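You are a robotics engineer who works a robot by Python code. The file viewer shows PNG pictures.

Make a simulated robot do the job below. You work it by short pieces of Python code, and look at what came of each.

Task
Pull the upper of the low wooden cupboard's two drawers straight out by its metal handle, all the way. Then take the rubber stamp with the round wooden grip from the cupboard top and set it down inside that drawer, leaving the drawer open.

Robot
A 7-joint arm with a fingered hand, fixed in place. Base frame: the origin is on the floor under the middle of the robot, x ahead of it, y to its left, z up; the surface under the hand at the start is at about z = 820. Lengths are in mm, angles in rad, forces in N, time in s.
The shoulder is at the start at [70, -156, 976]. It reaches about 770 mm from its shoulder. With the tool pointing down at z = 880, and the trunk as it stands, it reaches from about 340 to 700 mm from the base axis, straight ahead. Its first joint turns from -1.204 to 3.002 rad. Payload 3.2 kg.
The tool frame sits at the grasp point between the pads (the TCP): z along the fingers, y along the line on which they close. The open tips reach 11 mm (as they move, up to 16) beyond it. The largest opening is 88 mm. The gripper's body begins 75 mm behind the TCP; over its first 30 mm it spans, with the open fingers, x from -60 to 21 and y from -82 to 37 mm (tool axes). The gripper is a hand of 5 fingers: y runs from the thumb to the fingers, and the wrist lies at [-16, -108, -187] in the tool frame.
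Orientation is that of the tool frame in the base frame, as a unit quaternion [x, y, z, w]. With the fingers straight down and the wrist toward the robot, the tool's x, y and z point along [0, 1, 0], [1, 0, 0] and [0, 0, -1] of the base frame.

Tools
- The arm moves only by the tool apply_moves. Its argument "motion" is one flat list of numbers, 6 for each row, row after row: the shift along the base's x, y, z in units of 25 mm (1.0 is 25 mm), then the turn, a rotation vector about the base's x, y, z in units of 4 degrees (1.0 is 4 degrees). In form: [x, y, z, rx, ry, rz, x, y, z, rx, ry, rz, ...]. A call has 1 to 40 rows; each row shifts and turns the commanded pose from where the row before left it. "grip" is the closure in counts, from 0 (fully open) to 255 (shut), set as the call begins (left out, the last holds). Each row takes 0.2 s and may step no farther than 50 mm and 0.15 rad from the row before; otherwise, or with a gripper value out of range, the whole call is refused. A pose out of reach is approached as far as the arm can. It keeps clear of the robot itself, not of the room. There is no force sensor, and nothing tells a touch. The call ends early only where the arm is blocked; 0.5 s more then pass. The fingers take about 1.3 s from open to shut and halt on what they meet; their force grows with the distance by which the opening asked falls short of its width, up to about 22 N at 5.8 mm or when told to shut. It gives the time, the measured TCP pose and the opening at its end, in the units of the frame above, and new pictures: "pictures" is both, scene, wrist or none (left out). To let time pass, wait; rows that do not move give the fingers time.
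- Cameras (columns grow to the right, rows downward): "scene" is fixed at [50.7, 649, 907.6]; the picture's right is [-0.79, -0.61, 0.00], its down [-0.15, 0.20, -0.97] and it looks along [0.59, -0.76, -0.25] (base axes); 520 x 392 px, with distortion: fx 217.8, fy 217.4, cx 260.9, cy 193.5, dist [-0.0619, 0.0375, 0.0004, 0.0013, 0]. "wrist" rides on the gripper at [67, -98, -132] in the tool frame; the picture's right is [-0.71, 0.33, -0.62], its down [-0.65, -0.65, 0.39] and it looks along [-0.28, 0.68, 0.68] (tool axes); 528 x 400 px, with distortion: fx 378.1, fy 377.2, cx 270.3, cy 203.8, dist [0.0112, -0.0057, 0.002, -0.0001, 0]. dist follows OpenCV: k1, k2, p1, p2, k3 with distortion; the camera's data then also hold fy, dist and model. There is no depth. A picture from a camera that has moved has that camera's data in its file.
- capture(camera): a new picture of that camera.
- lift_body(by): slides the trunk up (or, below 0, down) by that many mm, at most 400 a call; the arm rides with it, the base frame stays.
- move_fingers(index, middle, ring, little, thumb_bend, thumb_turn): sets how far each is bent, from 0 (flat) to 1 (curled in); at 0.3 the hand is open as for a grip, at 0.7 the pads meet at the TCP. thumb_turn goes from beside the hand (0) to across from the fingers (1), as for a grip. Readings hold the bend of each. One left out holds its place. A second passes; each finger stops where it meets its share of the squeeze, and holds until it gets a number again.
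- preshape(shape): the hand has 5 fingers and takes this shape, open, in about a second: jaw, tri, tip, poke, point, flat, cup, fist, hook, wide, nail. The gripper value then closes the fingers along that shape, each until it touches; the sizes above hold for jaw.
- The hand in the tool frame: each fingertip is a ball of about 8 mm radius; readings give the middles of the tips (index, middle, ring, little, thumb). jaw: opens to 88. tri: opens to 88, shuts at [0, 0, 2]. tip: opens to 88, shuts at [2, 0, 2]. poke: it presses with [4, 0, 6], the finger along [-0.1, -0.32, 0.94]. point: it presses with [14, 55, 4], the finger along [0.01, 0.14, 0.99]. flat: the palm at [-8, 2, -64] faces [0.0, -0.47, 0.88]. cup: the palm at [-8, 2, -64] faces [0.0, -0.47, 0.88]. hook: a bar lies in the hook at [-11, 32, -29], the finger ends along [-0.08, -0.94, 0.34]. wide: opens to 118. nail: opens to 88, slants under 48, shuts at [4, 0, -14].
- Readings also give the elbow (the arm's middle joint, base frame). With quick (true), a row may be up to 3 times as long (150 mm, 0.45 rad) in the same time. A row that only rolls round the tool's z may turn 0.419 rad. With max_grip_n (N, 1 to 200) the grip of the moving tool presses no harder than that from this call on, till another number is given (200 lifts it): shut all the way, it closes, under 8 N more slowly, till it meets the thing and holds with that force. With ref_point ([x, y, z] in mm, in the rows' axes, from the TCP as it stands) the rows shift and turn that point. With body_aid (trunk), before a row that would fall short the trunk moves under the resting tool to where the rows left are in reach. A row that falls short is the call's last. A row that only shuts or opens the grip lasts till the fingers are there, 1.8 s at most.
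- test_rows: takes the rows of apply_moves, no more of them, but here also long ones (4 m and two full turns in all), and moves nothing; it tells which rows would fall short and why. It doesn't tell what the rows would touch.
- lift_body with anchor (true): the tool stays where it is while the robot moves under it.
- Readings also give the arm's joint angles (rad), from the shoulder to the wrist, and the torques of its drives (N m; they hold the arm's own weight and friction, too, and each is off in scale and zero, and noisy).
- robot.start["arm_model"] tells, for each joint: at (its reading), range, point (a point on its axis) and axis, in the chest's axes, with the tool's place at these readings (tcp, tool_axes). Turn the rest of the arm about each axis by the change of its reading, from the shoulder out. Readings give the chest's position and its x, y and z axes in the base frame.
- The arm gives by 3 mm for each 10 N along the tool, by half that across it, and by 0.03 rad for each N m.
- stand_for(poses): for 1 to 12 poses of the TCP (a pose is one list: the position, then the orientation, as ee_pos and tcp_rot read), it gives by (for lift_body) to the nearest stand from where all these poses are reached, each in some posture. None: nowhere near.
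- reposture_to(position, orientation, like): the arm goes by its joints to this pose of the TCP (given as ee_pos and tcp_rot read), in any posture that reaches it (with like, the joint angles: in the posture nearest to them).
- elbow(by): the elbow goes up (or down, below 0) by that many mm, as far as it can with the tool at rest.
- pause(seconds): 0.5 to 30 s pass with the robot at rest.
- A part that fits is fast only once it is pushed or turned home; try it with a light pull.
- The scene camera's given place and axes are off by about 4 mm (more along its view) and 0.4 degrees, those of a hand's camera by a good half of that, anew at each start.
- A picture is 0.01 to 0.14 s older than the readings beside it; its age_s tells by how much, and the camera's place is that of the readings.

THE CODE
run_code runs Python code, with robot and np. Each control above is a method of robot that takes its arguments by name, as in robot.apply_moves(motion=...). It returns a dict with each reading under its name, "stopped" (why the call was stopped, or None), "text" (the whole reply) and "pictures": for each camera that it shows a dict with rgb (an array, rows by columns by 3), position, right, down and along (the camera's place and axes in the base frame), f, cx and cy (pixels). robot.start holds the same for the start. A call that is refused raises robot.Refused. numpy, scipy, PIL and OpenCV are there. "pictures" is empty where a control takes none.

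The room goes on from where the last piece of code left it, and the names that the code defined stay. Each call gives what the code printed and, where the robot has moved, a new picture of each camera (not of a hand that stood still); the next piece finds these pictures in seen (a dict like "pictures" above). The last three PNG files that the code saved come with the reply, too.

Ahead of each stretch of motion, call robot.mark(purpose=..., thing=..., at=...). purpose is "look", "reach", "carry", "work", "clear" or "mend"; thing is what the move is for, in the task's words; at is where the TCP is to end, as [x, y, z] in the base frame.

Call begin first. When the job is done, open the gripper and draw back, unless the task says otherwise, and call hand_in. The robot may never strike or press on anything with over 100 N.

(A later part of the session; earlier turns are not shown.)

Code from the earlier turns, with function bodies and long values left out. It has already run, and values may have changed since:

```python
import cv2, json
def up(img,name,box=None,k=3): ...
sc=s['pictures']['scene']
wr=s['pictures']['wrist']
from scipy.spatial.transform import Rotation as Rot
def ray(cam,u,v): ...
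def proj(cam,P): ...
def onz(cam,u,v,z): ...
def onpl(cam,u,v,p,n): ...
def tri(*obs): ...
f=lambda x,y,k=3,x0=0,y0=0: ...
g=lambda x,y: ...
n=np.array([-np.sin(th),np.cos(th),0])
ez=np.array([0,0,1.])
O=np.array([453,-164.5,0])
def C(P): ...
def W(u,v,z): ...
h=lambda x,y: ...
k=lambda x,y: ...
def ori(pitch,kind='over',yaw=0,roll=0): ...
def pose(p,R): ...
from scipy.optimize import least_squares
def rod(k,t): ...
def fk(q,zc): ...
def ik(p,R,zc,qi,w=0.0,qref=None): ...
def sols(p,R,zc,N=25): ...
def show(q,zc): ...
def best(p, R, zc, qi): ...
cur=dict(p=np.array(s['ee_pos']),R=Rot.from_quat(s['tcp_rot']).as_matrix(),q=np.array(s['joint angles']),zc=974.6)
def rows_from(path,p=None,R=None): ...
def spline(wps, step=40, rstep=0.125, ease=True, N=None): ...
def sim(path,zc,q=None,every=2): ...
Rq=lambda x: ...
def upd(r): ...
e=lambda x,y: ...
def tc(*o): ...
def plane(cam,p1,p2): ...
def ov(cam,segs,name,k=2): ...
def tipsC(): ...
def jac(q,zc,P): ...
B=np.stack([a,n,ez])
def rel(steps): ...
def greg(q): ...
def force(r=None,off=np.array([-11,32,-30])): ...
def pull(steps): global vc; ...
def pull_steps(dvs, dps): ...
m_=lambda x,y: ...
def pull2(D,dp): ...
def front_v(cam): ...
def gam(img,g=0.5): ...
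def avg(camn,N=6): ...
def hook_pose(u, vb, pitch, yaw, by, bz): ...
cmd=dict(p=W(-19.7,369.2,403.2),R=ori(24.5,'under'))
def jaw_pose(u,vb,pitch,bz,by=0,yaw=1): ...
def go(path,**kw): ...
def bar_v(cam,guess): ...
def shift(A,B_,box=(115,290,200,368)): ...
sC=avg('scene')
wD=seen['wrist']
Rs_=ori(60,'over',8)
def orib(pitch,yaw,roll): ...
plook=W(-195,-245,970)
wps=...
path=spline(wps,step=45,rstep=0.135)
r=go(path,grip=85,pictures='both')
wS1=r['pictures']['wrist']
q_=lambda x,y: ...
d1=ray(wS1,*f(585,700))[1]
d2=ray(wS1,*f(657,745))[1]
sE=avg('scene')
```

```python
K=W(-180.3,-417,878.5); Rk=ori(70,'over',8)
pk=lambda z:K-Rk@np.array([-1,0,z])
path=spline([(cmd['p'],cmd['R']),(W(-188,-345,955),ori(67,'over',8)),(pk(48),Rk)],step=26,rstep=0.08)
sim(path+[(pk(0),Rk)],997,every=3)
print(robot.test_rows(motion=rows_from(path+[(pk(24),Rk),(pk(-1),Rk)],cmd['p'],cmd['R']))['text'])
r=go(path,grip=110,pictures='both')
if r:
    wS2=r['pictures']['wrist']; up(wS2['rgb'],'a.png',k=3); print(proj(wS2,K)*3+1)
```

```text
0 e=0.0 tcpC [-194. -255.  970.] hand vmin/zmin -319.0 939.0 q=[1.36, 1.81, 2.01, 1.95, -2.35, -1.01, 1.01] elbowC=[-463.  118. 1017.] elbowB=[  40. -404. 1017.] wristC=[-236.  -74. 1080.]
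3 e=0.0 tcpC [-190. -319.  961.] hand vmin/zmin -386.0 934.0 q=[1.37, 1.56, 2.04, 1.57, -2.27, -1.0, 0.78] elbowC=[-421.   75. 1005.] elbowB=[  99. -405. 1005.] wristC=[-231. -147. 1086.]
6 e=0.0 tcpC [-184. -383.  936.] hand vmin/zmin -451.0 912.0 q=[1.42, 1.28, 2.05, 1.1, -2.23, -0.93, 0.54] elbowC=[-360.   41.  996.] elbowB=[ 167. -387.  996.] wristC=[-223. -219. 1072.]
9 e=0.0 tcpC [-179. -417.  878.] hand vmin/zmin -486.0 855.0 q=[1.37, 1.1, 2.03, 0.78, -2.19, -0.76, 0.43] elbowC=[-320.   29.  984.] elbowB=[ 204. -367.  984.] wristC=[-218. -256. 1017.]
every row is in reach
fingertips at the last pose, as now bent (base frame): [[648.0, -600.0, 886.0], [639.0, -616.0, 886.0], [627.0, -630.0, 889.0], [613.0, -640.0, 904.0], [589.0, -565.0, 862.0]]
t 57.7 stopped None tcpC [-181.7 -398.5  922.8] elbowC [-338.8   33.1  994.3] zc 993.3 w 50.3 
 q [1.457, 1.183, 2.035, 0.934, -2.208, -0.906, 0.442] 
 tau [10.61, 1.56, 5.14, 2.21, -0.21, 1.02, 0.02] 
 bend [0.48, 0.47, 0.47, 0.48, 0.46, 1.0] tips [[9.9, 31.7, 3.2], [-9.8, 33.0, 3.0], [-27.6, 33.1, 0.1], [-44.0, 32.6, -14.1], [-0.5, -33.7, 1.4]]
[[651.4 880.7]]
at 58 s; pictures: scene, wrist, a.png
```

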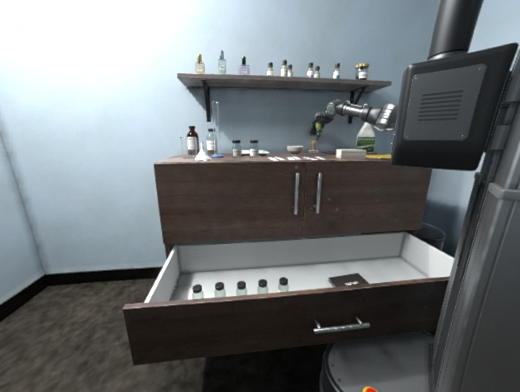

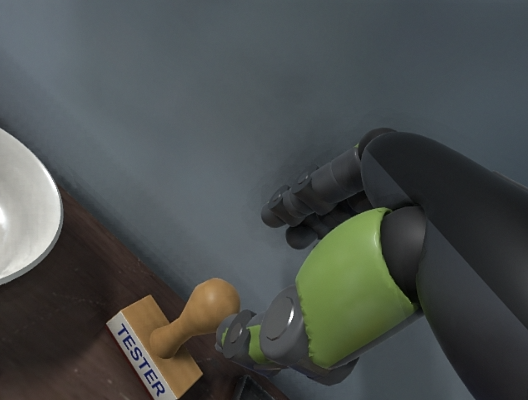

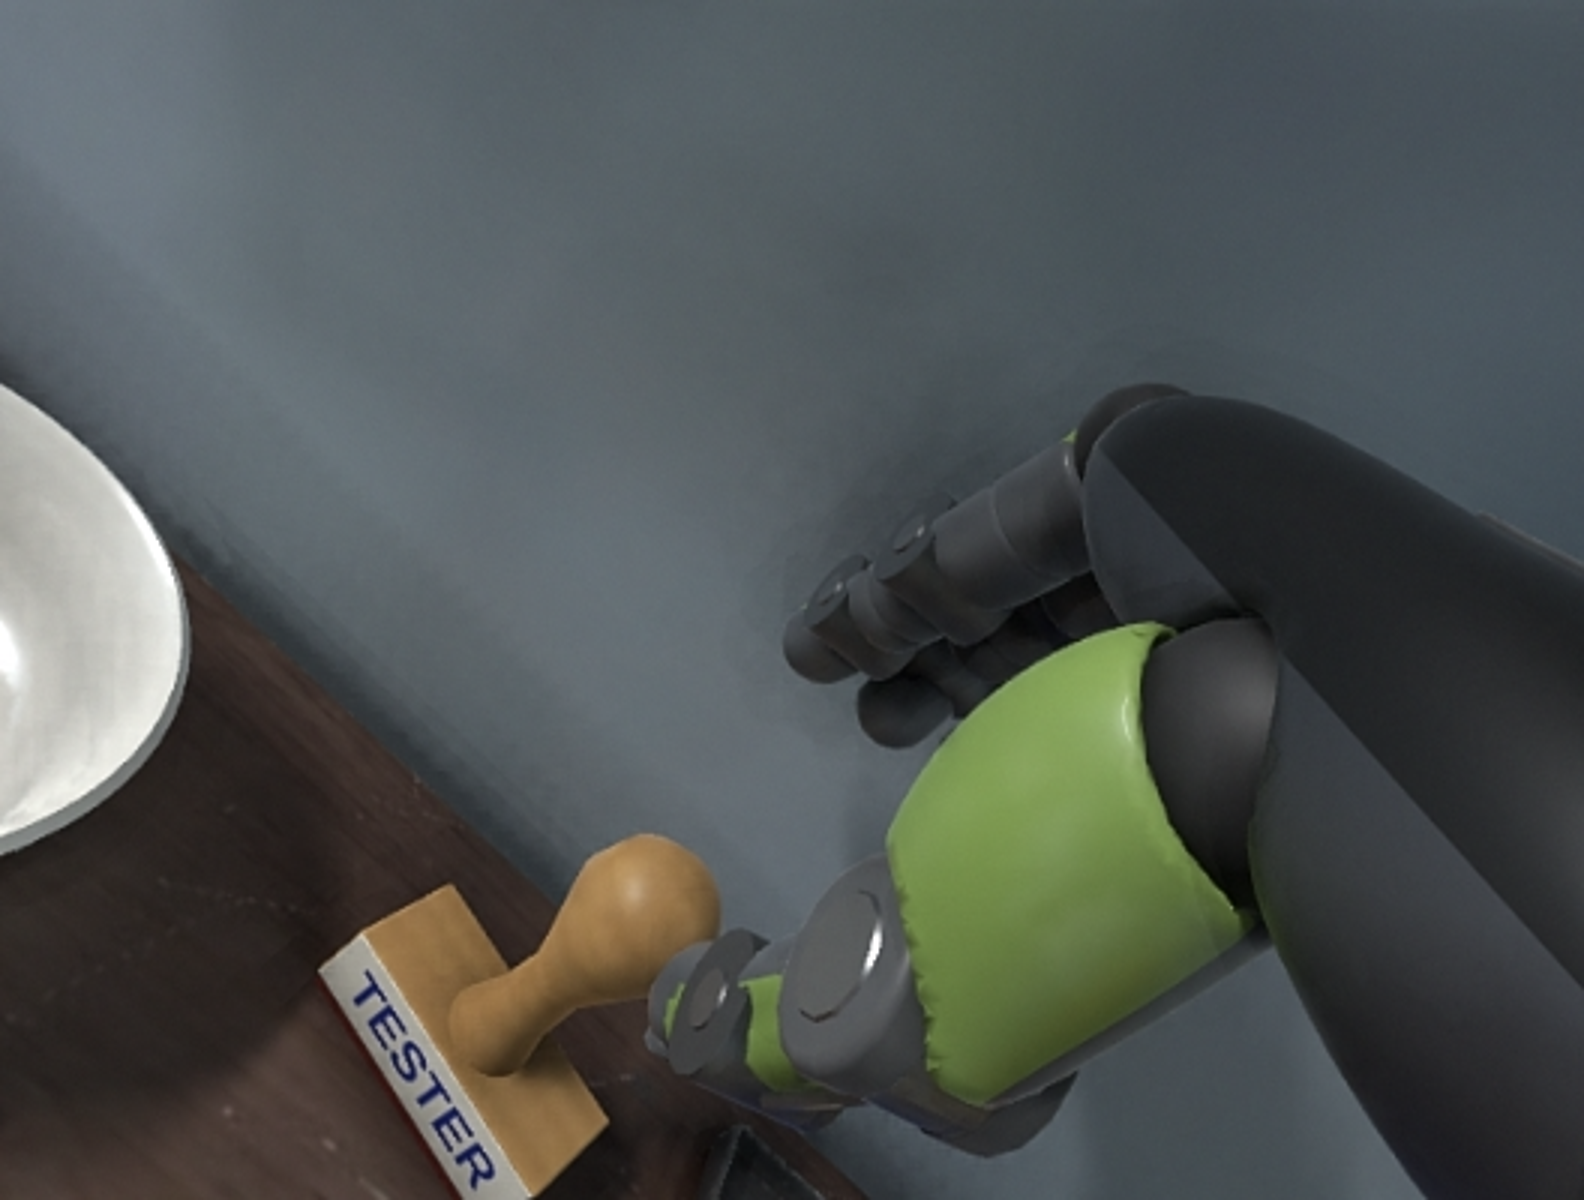

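```python
def circ(pts):
    p=np.array(pts,float);A=np.c_[2*p,np.ones(len(p))];x=np.linalg.lstsq(A,(p**2).sum(1),rcond=None)[0];return x[:2],np.sqrt(x[2]+x[:2]@x[:2])
def knob_edge(cam,c0,r0,angs):
    im=cv2.GaussianBlur(cam['rgb'].astype(np.float32),(0,0),0.6); o_=im[...,0]-im[...,2]; pts=[]
    from scipy.ndimage import map_coordinates
    for t in np.radians(angs):
        rr=np.linspace(r0*.6,r0*1.5,120); xs=c0[0]+rr*np.cos(t); ys=c0[1]+rr*np.sin(t)
        v=map_coordinates(o_,[ys,xs],order=1); i=np.argmin(np.gradient(v)); pts.append((xs[i],ys[i]))
    return circ(pts)
c1,r1=knob_edge(wS1,f(621,721),14.5,range(-150,70,10)); c2,r2=knob_edge(wS2,f(645,910),25,range(-150,15,10))
print(c1*3+1,r1,c2*3+1,r2)
Kn,er=tri((wS1,*c1),(wS2,*c2)); print('knob',C(Kn),er,'radius',[r_*((Kn-c['position'])@c['along'])/378 for r_,c in((r1,wS1),(r2,wS2))])
for nm,p1,p2 in(('top front L',(451,751),(361,935)),('top back L',(494,738),(452,883)),('top back R',(597,868),(609,1122)),('foot front L',(419,786),(318,974))):
    print(nm,tc((wS1,*f(*p1)),(wS2,*f(*p2))))
print('back edge',C(onz(wS2,*f(180,560),815)),C(onz(wS2,*f(560,905),815)))
# camera check against the fingertips
for t in cur['r']['fingertips'][:2]+cur['r']['fingertips'][4:]: print(proj(wS2,cur['p']+cur['R']@np.array(t))*3+1)
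print('knob in tool',cur['R'].T@(Kn-cur['p']),'tcp-cmd',B@(cur['p']-cmd['p']))
```

```text
[620.6 721.8] 14.303138607694494 [644.9 910.8] 24.99167160597209
knob [-179.2 -401.5  885.7] [0.2, 0.2] radius [np.float64(12.969285894155346), np.float64(12.631499259253298)]
top front L (array([-149.8, -396. ,  843.1]), [0.6, 0.6])
top back L (array([-156.6, -418.7,  843. ]), [0.4, 0.4])
top back R (array([-207.5, -401.1,  844.1]), [0.4, 0.4])
foot front L (array([-150.4, -398.8,  824.9]), [0.5, 0.5])
back edge [ -66.5 -461.3  815. ] [-184.7 -464.   815. ]
[[814.4 644.6]]
[[896.2 710.5]]
[[ 715.9 1019.2]]
knob in tool [ 2.2 -9.4 36.1] tcp-cmd [-0.1  2.1 -0.8]
at 58 s; pictures: none, as the robot has not moved
```

```python
K=W(-179.3,-402.5,885.2); err=W(0,1.5,-0.5)-O
pk=lambda z,y=0:K-Rk@np.array([-0.7,y,z])-err
path=[(pk(33,-5),Rk),(pk(26,-1),Rk),(pk(17),Rk),(pk(8),Rk),(pk(2.5),Rk),(pk(0),Rk)]
robot.mark(purpose='reach',thing="rubber stamp with the round wooden grip",at=[float(x) for x in pk(0)])
r=go(path,pictures='wrist'); wS3=r['pictures']['wrist']; up(wS3['rgb'],'a.png',(130,130,400,380),4)
print('knob in tool',cur['R'].T@(K-cur['p']),(proj(wS3,K)-130)*4+1.5)
```

```text
t 59.3 stopped None tcpC [-177.9 -402.2  883.1] elbowC [-334.7   35.1  985.5] zc 993.3 w 50.3 
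 q [1.389, 1.187, 1.986, 0.93, -2.197, -0.813, 0.501] 
 tau [10.88, 2.45, 5.12, 1.95, -0.39, 1.03, 0.09] 
 bend [0.48, 0.47, 0.47, 0.48, 0.46, 1.0] tips [[9.9, 31.7, 3.2], [-9.8, 33.0, 3.0], [-27.6, 33.1, 0.1], [-44.0, 32.6, -14.1], [-0.5, -33.7, 1.4]]
knob in tool [-1.4  0.8 -2. ] [[569.  577.4]]
at 59 s; pictures: scene, wrist, a.png
```

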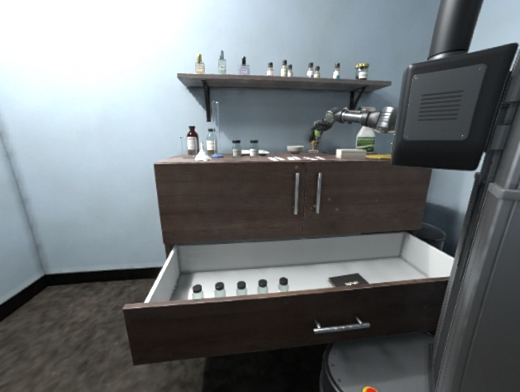

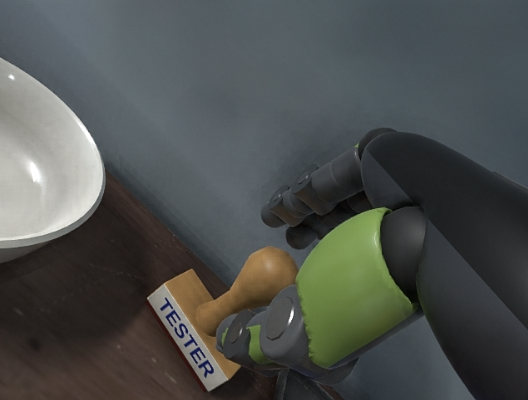

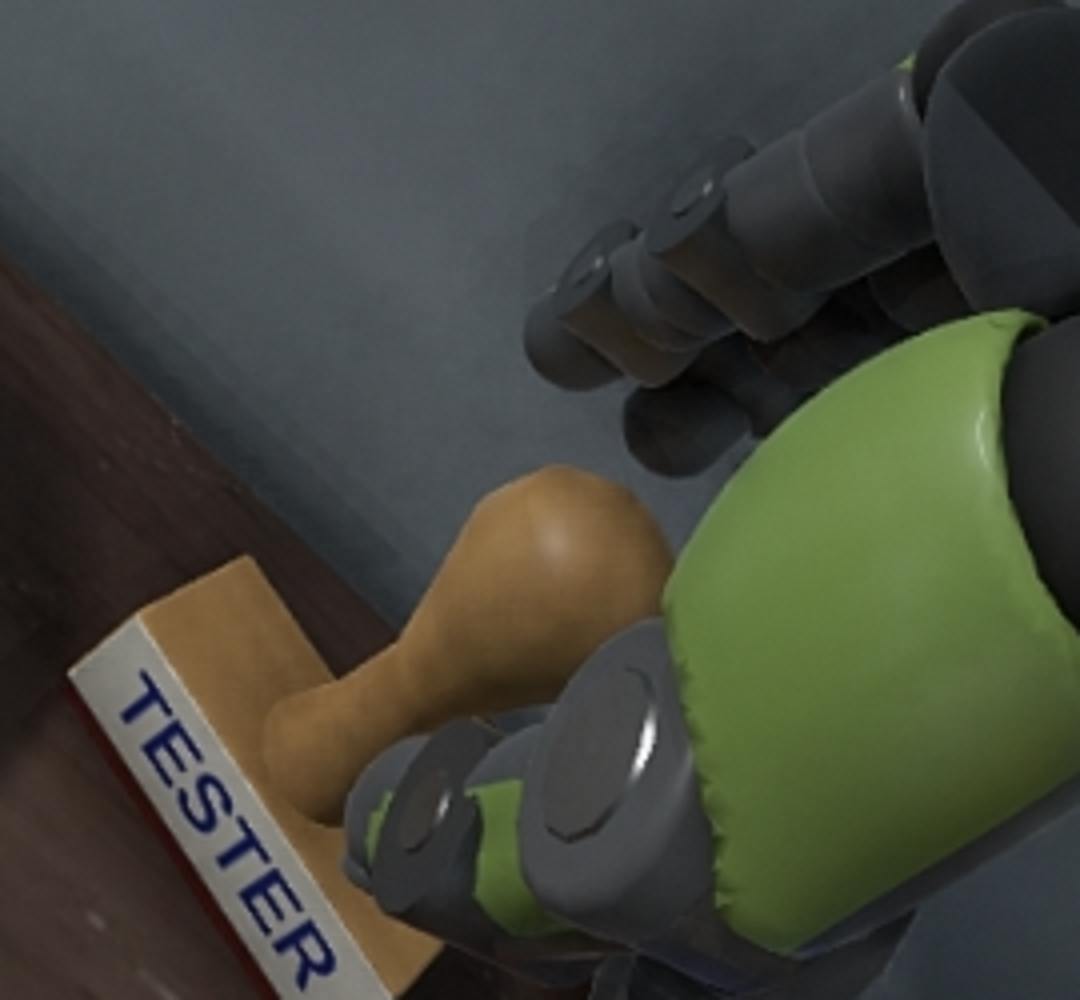

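```python
r=upd(robot.apply_moves(motion=[0]*6,grip=255,max_grip_n=10,pictures='wrist'))
wS4=r['pictures']['wrist']; up(wS4['rgb'],'a.png',(130,150,400,400),4)
```

```text
t 61.4 stopped None tcpC [-178.1 -402.3  883. ] elbowC [-334.7   35.1  985.5] zc 993.3 w 30.1 
 q [1.389, 1.187, 1.988, 0.93, -2.197, -0.813, 0.501] 
 tau [11.35, 1.98, 5.45, 1.82, -0.33, 1.03, 0.05] 
 bend [0.56, 0.61, 0.6, 0.61, 0.58, 1.0] tips [[7.2, 24.4, 2.6], [-10.2, 17.3, 3.2], [-28.4, 19.3, -0.3], [-44.2, 19.0, -10.6], [1.3, -16.8, 0.3]]
at 61 s; pictures: scene, wrist, a.png
```

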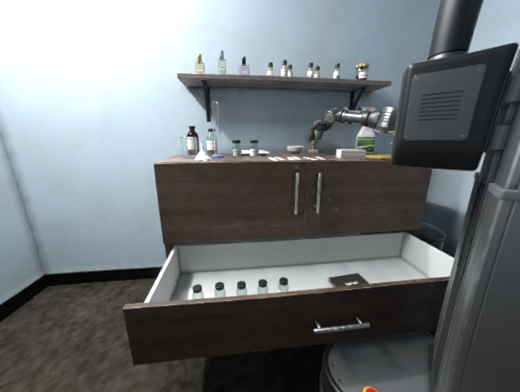

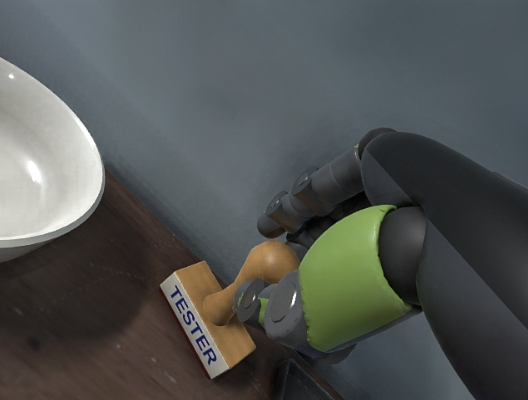

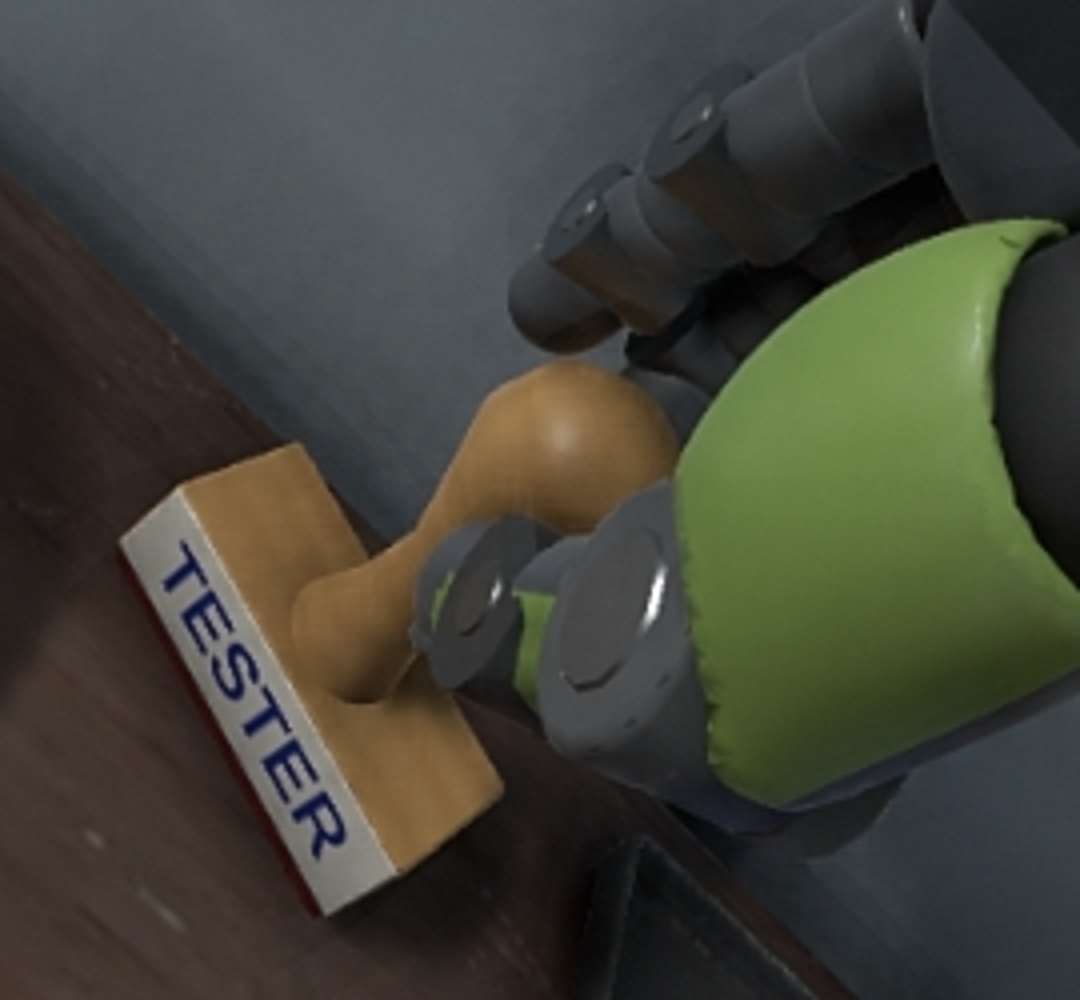

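```python
d_=lambda x,y:f(x,y,4,0,100)
print('notebook edge',C(onz(wD,*d_(322,375),308)),C(onz(wD,*d_(5,780),308)),'bottles',C(onz(wD,*d_(858,905),300)),C(onz(wD,*d_(683,1095),300)))
e2=lambda x,y:f(x,y,10,270,250)
print('notebook far corners',C(onz(sE,*e2(590,280),315)),C(onz(sE,*e2(882,232),315)))
Ry=lambda y:ori(70,'over',y)
pL=cmd['p']+np.array([0,0,38.])+8*n
wps=[(pL,Rk),(W(-140,-300,965),Ry(14)),(W(30,-60,965),Ry(42)),(W(115,130,900),Ry(74)),(W(105,175,740),Ry(84)),(W(45,170,560),Ry(84)),(W(25,165,470),Ry(84))]
carry=spline(wps,step=42,rstep=0.12); print(len(carry))
qe=sim(carry+[(W(25,165,360),Ry(84))],993)
print(robot.test_rows(motion=rows_from([(pL,Rk)]+carry+[(W(25,165,415),Ry(84)),(W(25,165,355),Ry(84))],cmd['p'],cmd['R']))['text'])
```

```text
notebook edge [-118.2  281.6  308. ] [-103.8  130.2  308. ] bottles [118.1 253.3 300. ] [121.3 165.4 300. ]
notebook far corners [-106.    78.9  315. ] [-252.6   62.4  315. ]
28
0 e=0.0 tcpC [-173. -380.  932.] hand vmin/zmin -450.0 909.0 q=[1.45, 1.25, 2.02, 1.08, -2.21, -0.95, 0.52] elbowC=[-355.   39.  994.] elbowB=[ 172. -385.  994.] wristC=[-215. -220. 1071.]
2 e=0.0 tcpC [-148. -318.  963.] hand vmin/zmin -391.0 939.0 q=[1.46, 1.41, 2.03, 1.45, -2.19, -1.09, 0.64] elbowC=[-390.   55.  999.] elbowB=[ 136. -398.  999.] wristC=[-201. -160. 1101.]
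4 e=0.0 tcpC [-107. -246.  965.] hand vmin/zmin -323.0 941.0 q=[1.45, 1.51, 2.03, 1.77, -2.18, -1.16, 0.78] elbowC=[-410.   68. 1002.] elbowB=[ 113. -403. 1002.] wristC=[-174.  -94. 1104.]
6 e=0.0 tcpC [ -57. -181.  965.] hand vmin/zmin -262.0 941.0 q=[1.46, 1.49, 2.04, 1.97, -2.18, -1.23, 0.87] elbowC=[-408.   66. 1002.] elbowB=[ 115. -403. 1002.] wristC=[-141.  -38. 1104.]
8 e=0.0 tcpC [  -6. -116.  965.] hand vmin/zmin -201.0 941.0 q=[1.47, 1.42, 2.05, 2.11, -2.16, -1.27, 0.92] elbowC=[-393.   57. 1001.] elbowB=[ 133. -399. 1001.] wristC=[-110.   14. 1104.]
10 e=0.0 tcpC [ 38. -46. 964.] hand vmin/zmin -133.0 941.0 q=[1.49, 1.34, 2.06, 2.22, -2.12, -1.27, 0.93] elbowC=[-375.   47. 1000.] elbowB=[ 152. -393. 1000.] wristC=[ -89.   61. 1103.]
12 e=0.0 tcpC [ 75.  27. 951.] hand vmin/zmin -60.0 928.0 q=[1.47, 1.24, 2.04, 2.32, -2.12, -1.24, 0.95] elbowC=[-351.   37.  996.] elbowB=[ 176. -383.  996.] wristC=[ -70.  106. 1090.]
14 e=0.0 tcpC [107.  98. 924.] hand vmin/zmin 16.0 900.0 q=[1.43, 1.12, 1.98, 2.39, -2.19, -1.18, 0.97] elbowC=[-321.   29.  986.] elbowB=[ 203. -369.  986.] wristC=[ -52.  146. 1063.]
16 e=0.0 tcpC [114. 149. 865.] hand vmin/zmin 76.0 841.0 q=[1.3, 1.11, 1.87, 2.46, -2.35, -1.01, 0.94] elbowC=[-320.   30.  965.] elbowB=[ 203. -367.  965.] wristC=[ -51.  166. 1004.]
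18 e=0.0 tcpC [109. 171. 785.] hand vmin/zmin 101.0 762.0 q=[1.1, 1.11, 1.73, 2.46, -2.69, -0.86, 0.99] elbowC=[-327.   37.  936.] elbowB=[ 193. -367.  936.] wristC=[-57. 175. 924.]
20 e=0.0 tcpC [ 98. 175. 704.] hand vmin/zmin 106.0 680.0 q=[0.13, 0.9, 2.38, 2.35, -2.86, -0.77, 0.52] elbowC=[-365.  113.  828.] elbowB=[ 113. -339.  828.] wristC=[-68. 174. 843.]
22 e=3.5 tcpC [ 69. 173. 627.] hand vmin/zmin 104.0 603.0 q=[-0.23, 0.78, 2.57, 2.2, -2.86, -0.54, 0.24] elbowC=[-397.  169.  806.] elbowB=[  51. -322.  806.] wristC=[-96. 168. 766.]
24 e=3.2 tcpC [ 42. 170. 549.] hand vmin/zmin 101.0 525.0 q=[-0.33, 0.72, 2.57, 1.97, -2.86, -0.28, 0.12] elbowC=[-404.  193.  800.] elbowB=[  30. -310.  800.] wristC=[-123.  167.  687.]
26 e=0.0 tcpC [ 27. 166. 482.] hand vmin/zmin 97.0 459.0 q=[-0.29, 0.65, 2.5, 1.7, -2.86, -0.08, 0.06] elbowC=[-390.  201.  787.] elbowB=[  33. -294.  787.] wristC=[-139.  167.  621.]
28 e=0.0 tcpC [ 25. 165. 360.] hand vmin/zmin 96.0 336.0 q=[0.04, 0.38, 2.21, 0.89, -2.86, 0.35, 0.11] elbowC=[-299.  204.  755.] elbowB=[  96. -228.  755.] wristC=[-141.  166.  499.]
would fall short: row 25 (row 25: joint 3, 5 at its end (1 is at the shoulder); short by 40.0 mm and 0.017 rad; another posture of the arm reaches the last pose; with body_aid the robot looks for a place from which the rows are in reach)
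fingertips at the last pose, as now bent (base frame): [[369.0, -6.0, 360.0], [375.0, -24.0, 358.0], [387.0, -38.0, 361.0], [394.0, -53.0, 371.0], [342.0, -37.0, 348.0]]
at 61 s; pictures: scene, wrist
```

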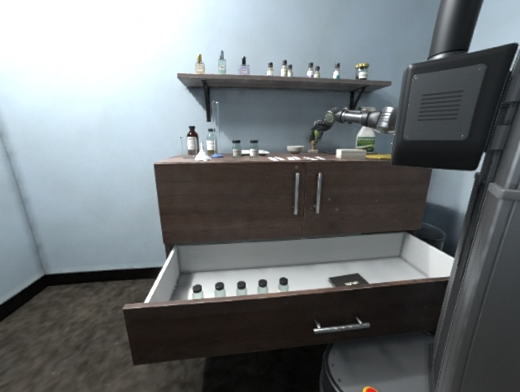

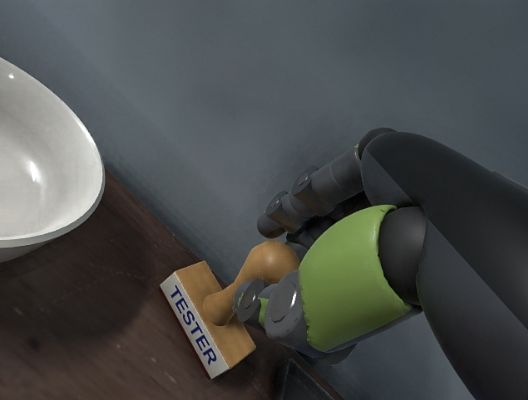

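```python
def mk(y2,y3,y4,y5,y6,u3=115,u4=105,v4=175,uF=25,vF=165):
    wps=[(pL,Rk),(W(-140,-300,965),Ry(12)),(W(30,-60,965),Ry(y2)),(W(u3,130,900),Ry(y3)),(W(u4,v4,740),Ry(y4)),(W((u4+2*uF)/3,vF+3,570),Ry(y5)),(W(uF,vF,470),Ry(y6))]
    return spline(wps,step=42,rstep=0.12)
def run_ik(path,zc,q):
    Q=[q];E=[]
    for P,R in path:
        q,e=ik(P,R,zc,q);Q.append(q);E.append(e)
    return np.array(Q),max(E)
for ys in[(42,74,84,84,84),(42,74,95,105,105),(42,78,105,120,120),(40,66,66,55,50),(40,66,60,40,35),(40,66,70,70,70)]:
    pth=mk(*ys); ext=[(W(25,165,z),Ry(ys[-1])) for z in(435,400,360)]
    t=robot.test_rows(motion=rows_from([(pL,Rk)]+pth+ext,cmd['p'],cmd['R']))['text'].split('\n')[0][:140]
    Q,e_=run_ik(pth+ext,993,cur['q'])
    print(ys,len(pth),t,'| e %.1f maxstep %.2f'%(e_,np.abs(np.diff(Q,axis=0)).max()),'J5',np.round(Q[14::3,4],1).tolist(),'J6',np.round(Q[14::3,5],1).tolist(),show(Q[-1],993))
```

```text
(42, 74, 84, 84, 84) 28 would fall short: row 25 (row 25: joint 3, 5 at its end (1 is at the shoulder); short by 10.0 mm and 0.017 rad; another posture of the arm r | e 4.0 maxstep 0.85 J5 [-2.1, -2.4, -2.9, -2.9, -2.9, -2.9] J6 [-1.2, -1.0, -0.8, -0.5, -0.2, 0.1] q=[0.04, 0.38, 2.21, 0.89, -2.86, 0.35, 0.11] elbowC=[-299.  204.  755.] elbowB=[  96. -228.  755.] wristC=[-141.  166.  499.]
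(42, 74, 95, 105, 105) 28 every row is in reach | e 0.0 maxstep 0.41 J5 [-2.2, -2.3, -2.6, -2.7, -2.8, -2.8] J6 [-1.2, -1.0, -0.6, -0.2, 0.1, 0.3] q=[0.4, 0.4, 1.6, 0.66, -2.86, 0.59, 0.39] elbowC=[-251.  156.  773.] elbowB=[ 164. -228.  773.] wristC=[-130.  107.  499.]
(42, 78, 105, 120, 120) 29 would fall short: row 33 (row 33: the arm is stretched; short by 5.0 mm and 0.0 rad; the last pose is in reach with the trunk moved by -50.0 | e 3.4 maxstep 0.67 J5 [-2.1, -2.2, -2.2, -1.5, -1.0, -0.8, -0.6] J6 [-1.2, -1.0, -0.6, -0.3, -0.4, -0.5, -0.9] q=[0.42, 0.16, 2.07, 0.21, -0.58, -0.92, -2.51] elbowC=[-197.  182.  772.] elbowB=[ 185. -172.  772.] wristC=[-110.   71.  502.]
(40, 66, 66, 55, 50) 28 would fall short: row 21, 22, 28 (row 21: joint 5 at its end (1 is at the shoulder); short by 4.0 mm and 0.0 rad; another posture of the arm | e 7.8 maxstep 1.24 J5 [-2.2, -2.5, -2.9, -2.9, -2.9, -2.9] J6 [-1.3, -1.2, -1.0, -1.3, -1.4, -1.3] q=[0.75, -0.29, -0.1, 0.91, -2.86, -1.15, 3.0] elbowC=[-119.  221.  799.] elbowB=[213. -90. 799.] wristC=[-108.  263.  499.]
(40, 66, 60, 40, 35) 28 every row is in reach | e 0.0 maxstep 0.60 J5 [-2.2, -2.5, -2.9, -2.9, -2.9, -2.9] J6 [-1.3, -1.3, -1.3, -1.5, -1.5, -1.4] q=[0.69, -0.19, 0.23, 0.82, -2.86, -1.21, 2.86] elbowC=[-135.  218.  789.] elbowB=[ 204. -103.  789.] wristC=[-83. 291. 499.]
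(40, 66, 70, 70, 70) 28 would fall short: row 21, 22, 23, 24, 25, 26, 27, 28, 29, 30, 31, 32 (row 21: joint 4, 5 at its end (1 is at the shoulder); short by 26.0 mm | e 48.8 maxstep 1.06 J5 [-2.2, -2.5, -2.9, -2.9, -2.9, -2.9] J6 [-1.3, -1.2, -1.0, -1.2, -1.3, -1.3] q=[0.71, -0.39, -0.41, 0.9, -2.86, -1.11, 3.0] elbowC=[-115.  240.  799.] elbowB=[203. -73. 799.] wristC=[-119.  243.  495.]
at 61 s; pictures: scene, wrist
```

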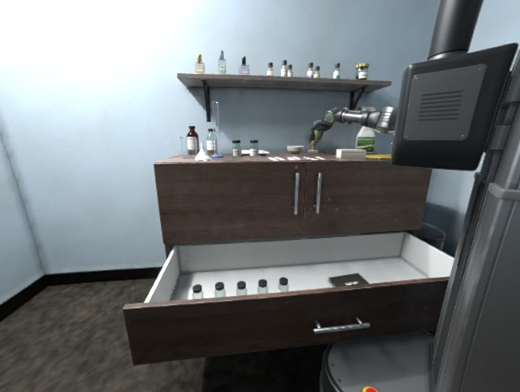

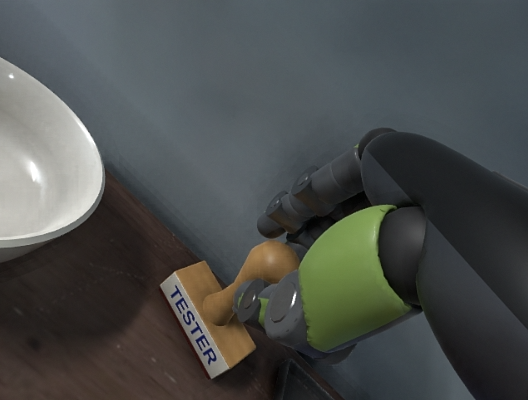

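```python
for ys,kw in[((42,80,108,118,118),dict(v4=215,vF=210,uF=10)),((42,82,112,125,122),dict(v4=230,vF=215,uF=10)),((44,85,118,130,125),dict(v4=240,vF=220,uF=5,u4=95)),((42,80,105,112,112),dict(v4=200,vF=195,uF=10)),((42,74,95,105,105),dict(v4=190,vF=190,uF=10))]:
    pth=mk(*ys,**kw); ext=[(W(kw['uF'],kw['vF'],z),Ry(ys[-1])) for z in(435,400,357)]
    t=robot.test_rows(motion=rows_from([(pL,Rk)]+pth+ext,cmd['p'],cmd['R']))['text'].split('\n')[0][:140]
    Q,e_=run_ik(pth+ext,993,cur['q'])
    wv=min(C(fk(q,993)[2][5])[1] for q in Q if fk(q,993)[2][5][2]<880)
    print(ys,len(pth),t,'| e %.1f maxstep %.2f wrist vmin %.0f J4max %.2f'%(e_,np.abs(np.diff(Q,axis=0)).max(),wv,Q[:,3].max()),'\n  J5',np.round(Q[14::2,4],1).tolist(),'J6',np.round(Q[14::2,5],1).tolist(),'\n  ',show(Q[-1],993))
```

```text
(42, 80, 108, 118, 118) 29 every row is in reach | e 0.0 maxstep 0.44 wrist vmin 118 J4max 2.43 
  J5 [-2.1, -2.1, -2.2, -2.3, -2.2, -2.1, -2.1, -2.2, -2.2, -2.2] J6 [-1.2, -1.0, -0.8, -0.6, -0.3, -0.0, 0.2, 0.4, 0.5, 0.7] 
   q=[0.63, 0.3, 0.85, 0.66, -2.24, 0.74, 0.19] elbowC=[-213.  144.  786.] elbowB=[ 199. -211.  786.] wristC=[-128.  118.  496.]
(42, 82, 112, 125, 122) 30 every row is in reach | e 0.0 maxstep 0.46 wrist vmin 110 J4max 2.43 
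  J5 [-2.1, -2.1, -2.1, -2.2, -2.2, -1.6, -1.2, -0.9, -0.9, -0.8] J6 [-1.2, -1.0, -0.9, -0.7, -0.4, -0.3, -0.3, -0.4, -0.4, -0.6] 
   q=[0.23, 0.3, 2.15, 0.61, -0.74, -0.76, -2.43] elbowC=[-254.  187.  759.] elbowB=[ 141. -209.  759.] wristC=[-121.  114.  496.]
(44, 85, 118, 130, 125) 30 every row is in reach | e 0.0 maxstep 0.47 wrist vmin 105 J4max 2.41 
  J5 [-2.1, -2.1, -2.0, -2.1, -1.9, -1.4, -1.1, -1.0, -0.9, -0.8] J6 [-1.1, -1.0, -0.8, -0.6, -0.4, -0.4, -0.4, -0.4, -0.5, -0.6] 
   q=[0.25, 0.3, 2.11, 0.6, -0.74, -0.79, -2.43] elbowC=[-252.  185.  760.] elbowB=[ 144. -209.  760.] wristC=[-121.  112.  496.]
(42, 80, 105, 112, 112) 29 every row is in reach | e 0.0 maxstep 0.42 wrist vmin 118 J4max 2.43 
  J5 [-2.1, -2.1, -2.2, -2.3, -2.3, -2.3, -2.4, -2.4, -2.4, -2.4] J6 [-1.2, -1.0, -0.8, -0.6, -0.3, -0.1, 0.1, 0.3, 0.4, 0.7] 
   q=[0.54, 0.39, 1.16, 0.69, -2.45, 0.66, 0.22] elbowC=[-237.  144.  782.] elbowB=[ 183. -227.  782.] wristC=[-137.  118.  496.]
(42, 74, 95, 105, 105) 29 every row is in reach | e 0.0 maxstep 0.39 wrist vmin 132 J4max 2.47 
  J5 [-2.2, -2.2, -2.4, -2.6, -2.7, -2.9, -2.9, -2.9, -2.9, -2.9] J6 [-1.2, -1.1, -0.9, -0.7, -0.4, -0.2, -0.0, 0.1, 0.3, 0.5] 
   q=[0.32, 0.45, 1.67, 0.77, -2.86, 0.54, 0.3] elbowC=[-272.  160.  770.] elbowB=[ 147. -240.  770.] wristC=[-145.  132.  496.]
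at 61 s; pictures: scene, wrist
```

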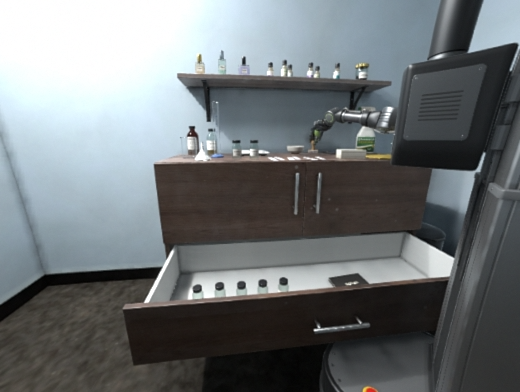

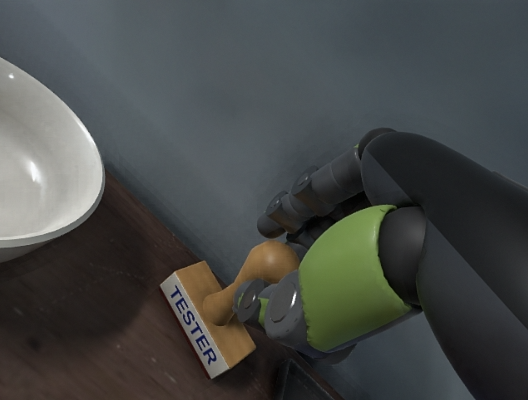

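```python
robot.mark(purpose='carry',thing="rubber stamp with the round wooden grip",at=[float(x) for x in W(10,210,365)])
p0=cmd['p'].copy()
path=[(p0+(pL-p0)*x,Rk) for x in(.15,.42,.75,1)]
r=go(path,max_grip_n=13,pictures='both')
wS5=r['pictures']['wrist']; up(wS5['rgb'],'a.png',(130,150,400,400),4); up(avg('scene')['rgb'],'b.png',(285,115,345,165),14)
```

```text
t 62.8 stopped None tcpC [-177.4 -395.8  922.5] elbowC [-340.5   37.2  994. ] zc 993.3 w 18.7 
 q [1.482, 1.197, 1.986, 0.965, -2.201, -0.909, 0.473] 
 tau [10.7, 0.66, 5.41, 1.62, -0.35, 1.17, 0.07] 
 bend [0.59, 0.6, 0.65, 0.65, 0.62, 1.0] tips [[7.8, 20.1, 2.7], [-9.7, 16.5, 5.3], [-27.7, 14.2, 0.2], [-44.0, 16.0, -10.9], [1.3, -16.5, 2.5]]
at 63 s; pictures: scene, wrist, a.png, b.png
```

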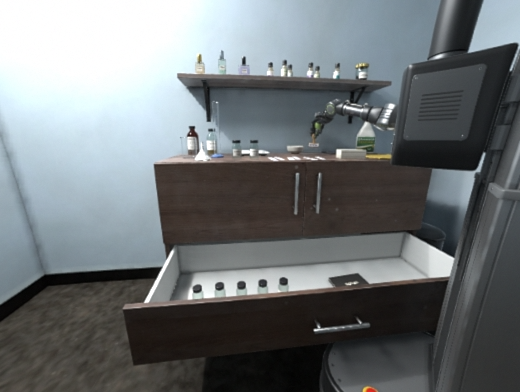

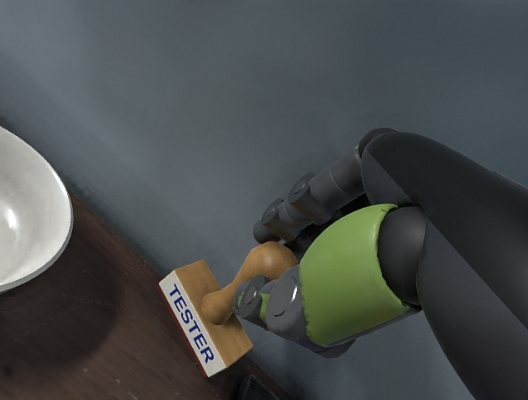

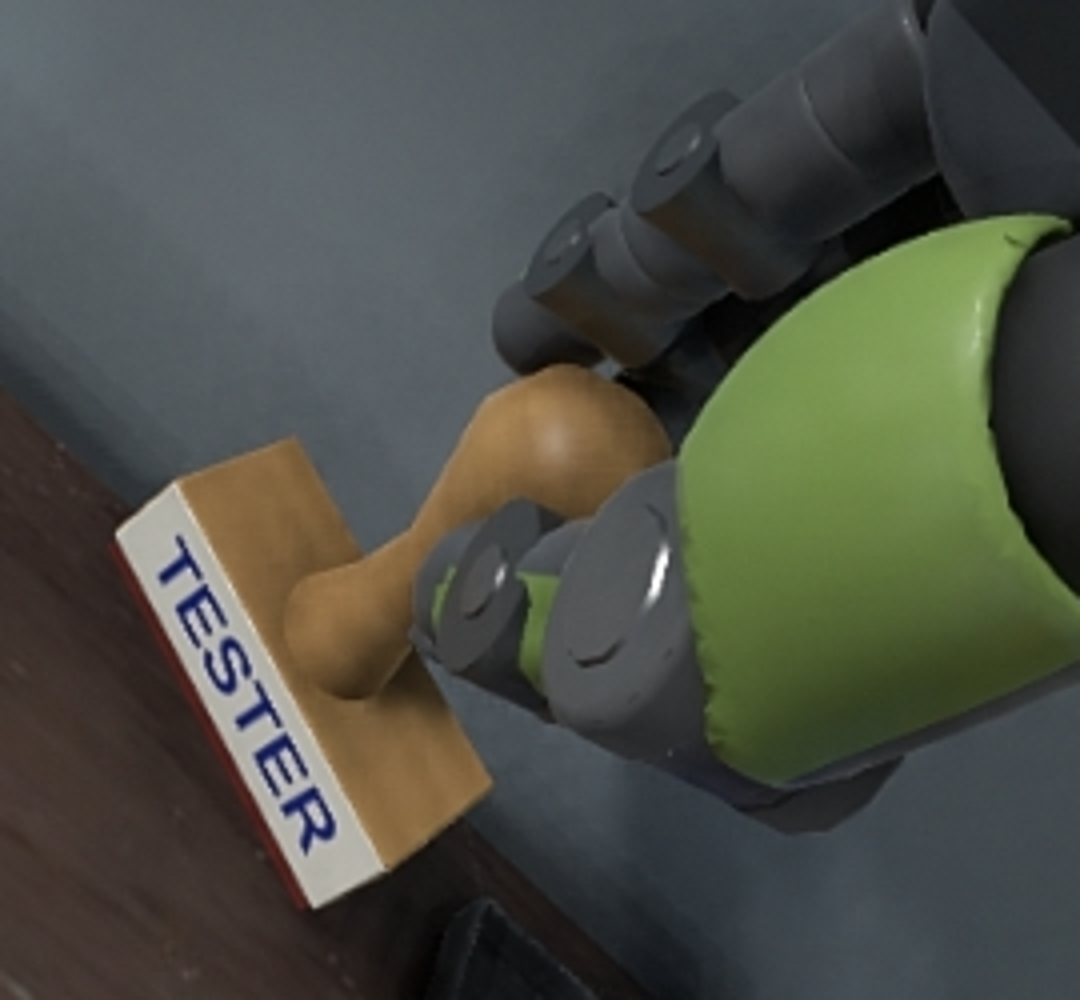

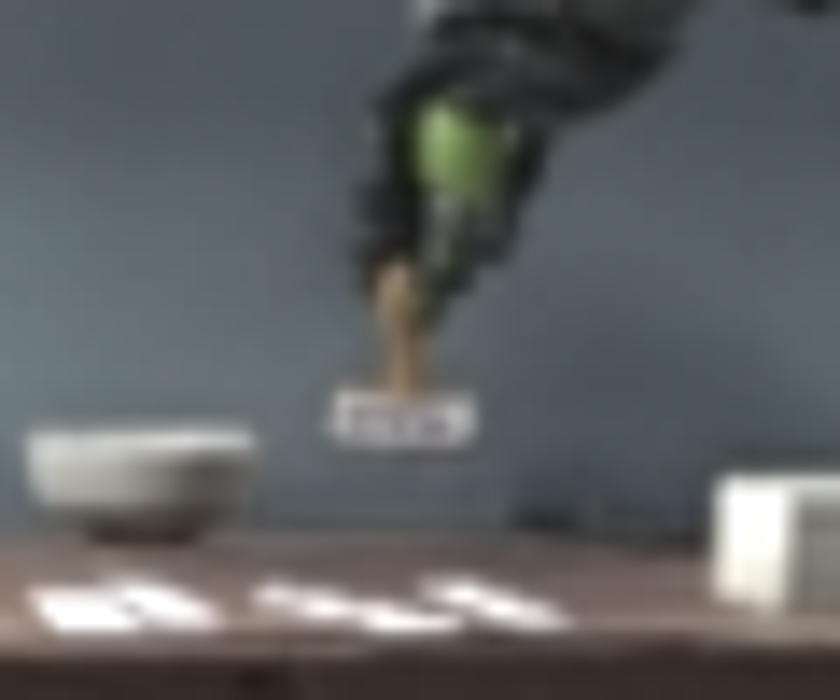

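```python
h3=lambda x,y:f(x,y,4,130,130); h4=lambda x,y:f(x,y,4,130,150)
# stamp model: x along the block (left = +), y to its front, z up from the rubber face
def model(pr):
    L,Wd,H,Hk=pr
    return dict(tfl=(L/2,Wd/2,H),tbl=(L/2,-Wd/2,H),tbr=(-L/2,-Wd/2,H),tfr=(-L/2,Wd/2,H),bfl=(L/2,Wd/2,3),bfr=(-L/2,Wd/2,3),k=(0,0,Hk))
obsT=[(wS1,dict(tfl=f(451,751),tbl=f(494,738),tbr=f(597,868),tfr=f(559,891),bfl=f(421,782),bfr=f(529,921),k=c1)),
      (wS2,dict(tfl=f(361,935),tbl=f(452,883),tbr=f(609,1122),bfl=f(319,970),k=c2)),
      (wS3,dict(tfl=h3(137,613),tbl=h3(247,555),bfl=h3(68,672),k=h3(565,578)))]
def resT(x):
    Rm=B.T@Rot.from_rotvec([0,0,x[3]]).as_matrix(); t=W(*x[:3]); M=model(x[4:]); out=[]
    for cam,ob in obsT:
        for k_,p in ob.items(): out+=list(proj(cam,t+Rm@np.array(M[k_]))[0]-np.array(p))
    return out
sol=least_squares(resT,[-179,-402,821,-0.3,55,24,21,64]); print(sol.x,np.degrees(sol.x[3]),np.abs(sol.fun).max())
SM=model(sol.x[4:])
def fit_hand(cam,ob,r,x0=None):
    Rt=Rot.from_quat(r['tcp_rot']).as_matrix(); pt=np.array(r['ee_pos'])
    def res(x):
        Rm=Rt@Rot.from_rotvec(x[3:]).as_matrix(); t=pt+Rt@x[:3]; out=[]
        for k_,p in ob.items(): out+=list(proj(cam,t+Rm@np.array(SM[k_]))[0]-np.array(p))
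        return out
    Rm0=Rk.T@B.T@Rot.from_rotvec([0,0,sol.x[3]]).as_matrix()
    so=least_squares(res,np.r_[Rk.T@np.array([0,0,-62.]),Rot.from_matrix(Rm0).as_rotvec()])
    return so.x[:3],Rot.from_rotvec(so.x[3:]).as_matrix(),np.abs(so.fun).max()
c5,r5=knob_edge(wS5,h4(563,472),27,range(-170,-20,10))
ts,Rst,er=fit_hand(wS5,dict(tfl=h4(175,483),tbl=h4(295,436),tbr=h4(493,785),tfr=h4(386,869),bfl=h4(117,533),bfr=h4(313,907),k=c5),cur['r'])
print('foot in tool',ts,'err',er,'knob in tool',ts+Rst@np.array(SM['k']),'stamp up (u,v,z)',np.round(B@cur['R']@Rst[:,2],3).tolist(),'foot',C(cur['p']+cur['R']@ts))
```

```text
[-179.  -400.8  824.    -0.3   54.3   23.2   17.5   62. ] -17.271557557070263 1.395236853004974
foot in tool [ -2.9 -11.9  60.1] err 0.466289458480162 knob in tool [-1.4  3.4  0.1] stamp up (u,v,z) [0.012, 0.098, 0.995] foot [-179.1 -405.2  861.9]
at 63 s; pictures: none, as the robot has not moved
```

```python
upv=Rk@Rst[:,2]; ax=np.cross(upv,ez); Rc=Rot.from_rotvec(ax/np.linalg.norm(ax)*np.arcsin(np.linalg.norm(ax))).as_matrix()@Rk
Ru=lambda y:Rot.from_rotvec(ez*np.radians(y-8)).as_matrix()@Rc
wps=[(cmd['p'],cmd['R']),(W(-140,-300,962),Ry(12)),(W(30,-60,960),Ru(42)),(W(110,135,895),Ru(80)),(W(100,215,735),Ru(108)),(W(38,213,565),Ru(116)),(W(8,210,452),Ru(116))]
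carry=spline(wps,step=42,rstep=0.12); print(len(carry))
ext=[(W(8,210,z),Ru(116)) for z in(420,390,355)]
print(robot.test_rows(motion=rows_from(carry+ext,cmd['p'],cmd['R']))['text'].split('\n')[0])
qe=sim(carry+ext,993,every=3)
```

```text
30
every row is in reach
0 e=0.0 tcpC [-173. -380.  932.] hand vmin/zmin -450.0 908.0 q=[1.47, 1.26, 1.99, 1.09, -2.21, -0.94, 0.54] elbowC=[-355.   39.  995.] elbowB=[ 172. -385.  995.] wristC=[-214. -220. 1070.]
3 e=0.0 tcpC [-131. -282.  962.] hand vmin/zmin -356.0 939.0 q=[1.48, 1.46, 2.0, 1.62, -2.22, -1.15, 0.76] elbowC=[-401.   61. 1001.] elbowB=[ 124. -401. 1001.] wristC=[-184. -126. 1101.]
6 e=0.0 tcpC [ -59. -184.  962.] hand vmin/zmin -266.0 940.0 q=[1.49, 1.46, 2.01, 1.93, -2.16, -1.28, 0.87] elbowC=[-401.   62. 1002.] elbowB=[ 123. -401. 1002.] wristC=[-137.  -45. 1107.]
9 e=0.0 tcpC [ 14. -88. 960.] hand vmin/zmin -176.0 940.0 q=[1.52, 1.34, 2.03, 2.09, -2.06, -1.34, 0.89] elbowC=[-375.   47. 1002.] elbowB=[ 152. -393. 1002.] wristC=[ -93.   21. 1113.]
12 e=0.0 tcpC [ 70.  19. 948.] hand vmin/zmin -70.0 928.0 q=[1.51, 1.21, 2.03, 2.23, -1.99, -1.29, 0.88] elbowC=[-346.   36. 1000.] elbowB=[ 181. -381. 1000.] wristC=[ -64.   87. 1103.]
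15 e=0.0 tcpC [108. 117. 907.] hand vmin/zmin 39.0 888.0 q=[1.43, 1.09, 1.97, 2.33, -2.02, -1.14, 0.81] elbowC=[-316.   28.  986.] elbowB=[ 208. -366.  986.] wristC=[ -42.  136. 1062.]
18 e=0.0 tcpC [108. 184. 833.] hand vmin/zmin 111.0 813.0 q=[1.27, 1.09, 1.84, 2.4, -2.09, -0.86, 0.58] elbowC=[-318.   30.  960.] elbowB=[ 205. -365.  960.] wristC=[-41. 153. 987.]
21 e=0.0 tcpC [ 97. 215. 718.] hand vmin/zmin 118.0 698.0 q=[1.09, 1.05, 1.61, 2.26, -2.14, -0.54, 0.21] elbowC=[-316.   37.  926.] elbowB=[ 201. -359.  926.] wristC=[-38. 145. 872.]
24 e=0.0 tcpC [ 53. 214. 605.] hand vmin/zmin 110.0 585.0 q=[0.98, 1.05, 1.36, 2.06, -2.04, -0.22, -0.17] elbowC=[-325.   45.  908.] elbowB=[ 189. -360.  908.] wristC=[-74. 131. 759.]
27 e=0.0 tcpC [ 17. 211. 489.] hand vmin/zmin 107.0 469.0 q=[0.98, 0.84, 1.03, 1.68, -2.06, 0.16, -0.18] elbowC=[-284.   51.  880.] elbowB=[ 215. -327.  880.] wristC=[-110.  127.  643.]
30 e=0.0 tcpC [  8. 210. 420.] hand vmin/zmin 106.0 400.0 q=[0.87, 0.63, 0.94, 1.33, -2.12, 0.36, -0.06] elbowC=[-249.   74.  844.] elbowB=[ 224. -286.  844.] wristC=[-119.  126.  574.]
32 e=0.0 tcpC [  8. 210. 355.] hand vmin/zmin 106.0 335.0 q=[0.7, 0.35, 0.85, 0.83, -2.18, 0.57, 0.15] elbowC=[-213.  127.  798.] elbowB=[ 211. -223.  798.] wristC=[-119.  126.  509.]
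at 63 s; pictures: scene, wrist
```

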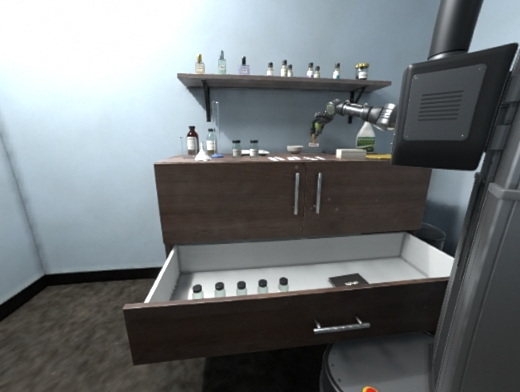

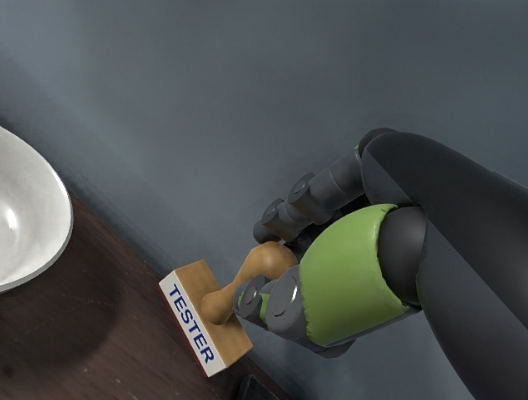

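```python
r=go(carry,pictures='both')
wP1=r['pictures']['wrist']; up(wP1['rgb'],'a.png',k=3); sP1=avg('scene'); up(gam(sP1['rgb'],.8),'b.png',(250,170,420,310),7)
```

```text
t 70.0 stopped None tcpC [  9.5 213.4 452.5] elbowC [-251.9   59.2  871.9] zc 995.9 w 14.6 
 q [1.002, 0.693, 0.859, 1.51, -1.918, 0.325, -0.236] 
 tau [8.55, 0.78, 3.19, 2.37, -0.08, 1.05, 0.08] 
 bend [0.59, 0.63, 0.66, 0.67, 0.64, 1.0] tips [[7.8, 18.6, 2.8], [-10.3, 13.9, 4.1], [-28.1, 12.7, -0.6], [-44.2, 14.3, -11.1], [0.4, -18.4, 3.5]]
at 70 s; pictures: scene, wrist, a.png, b.png
```

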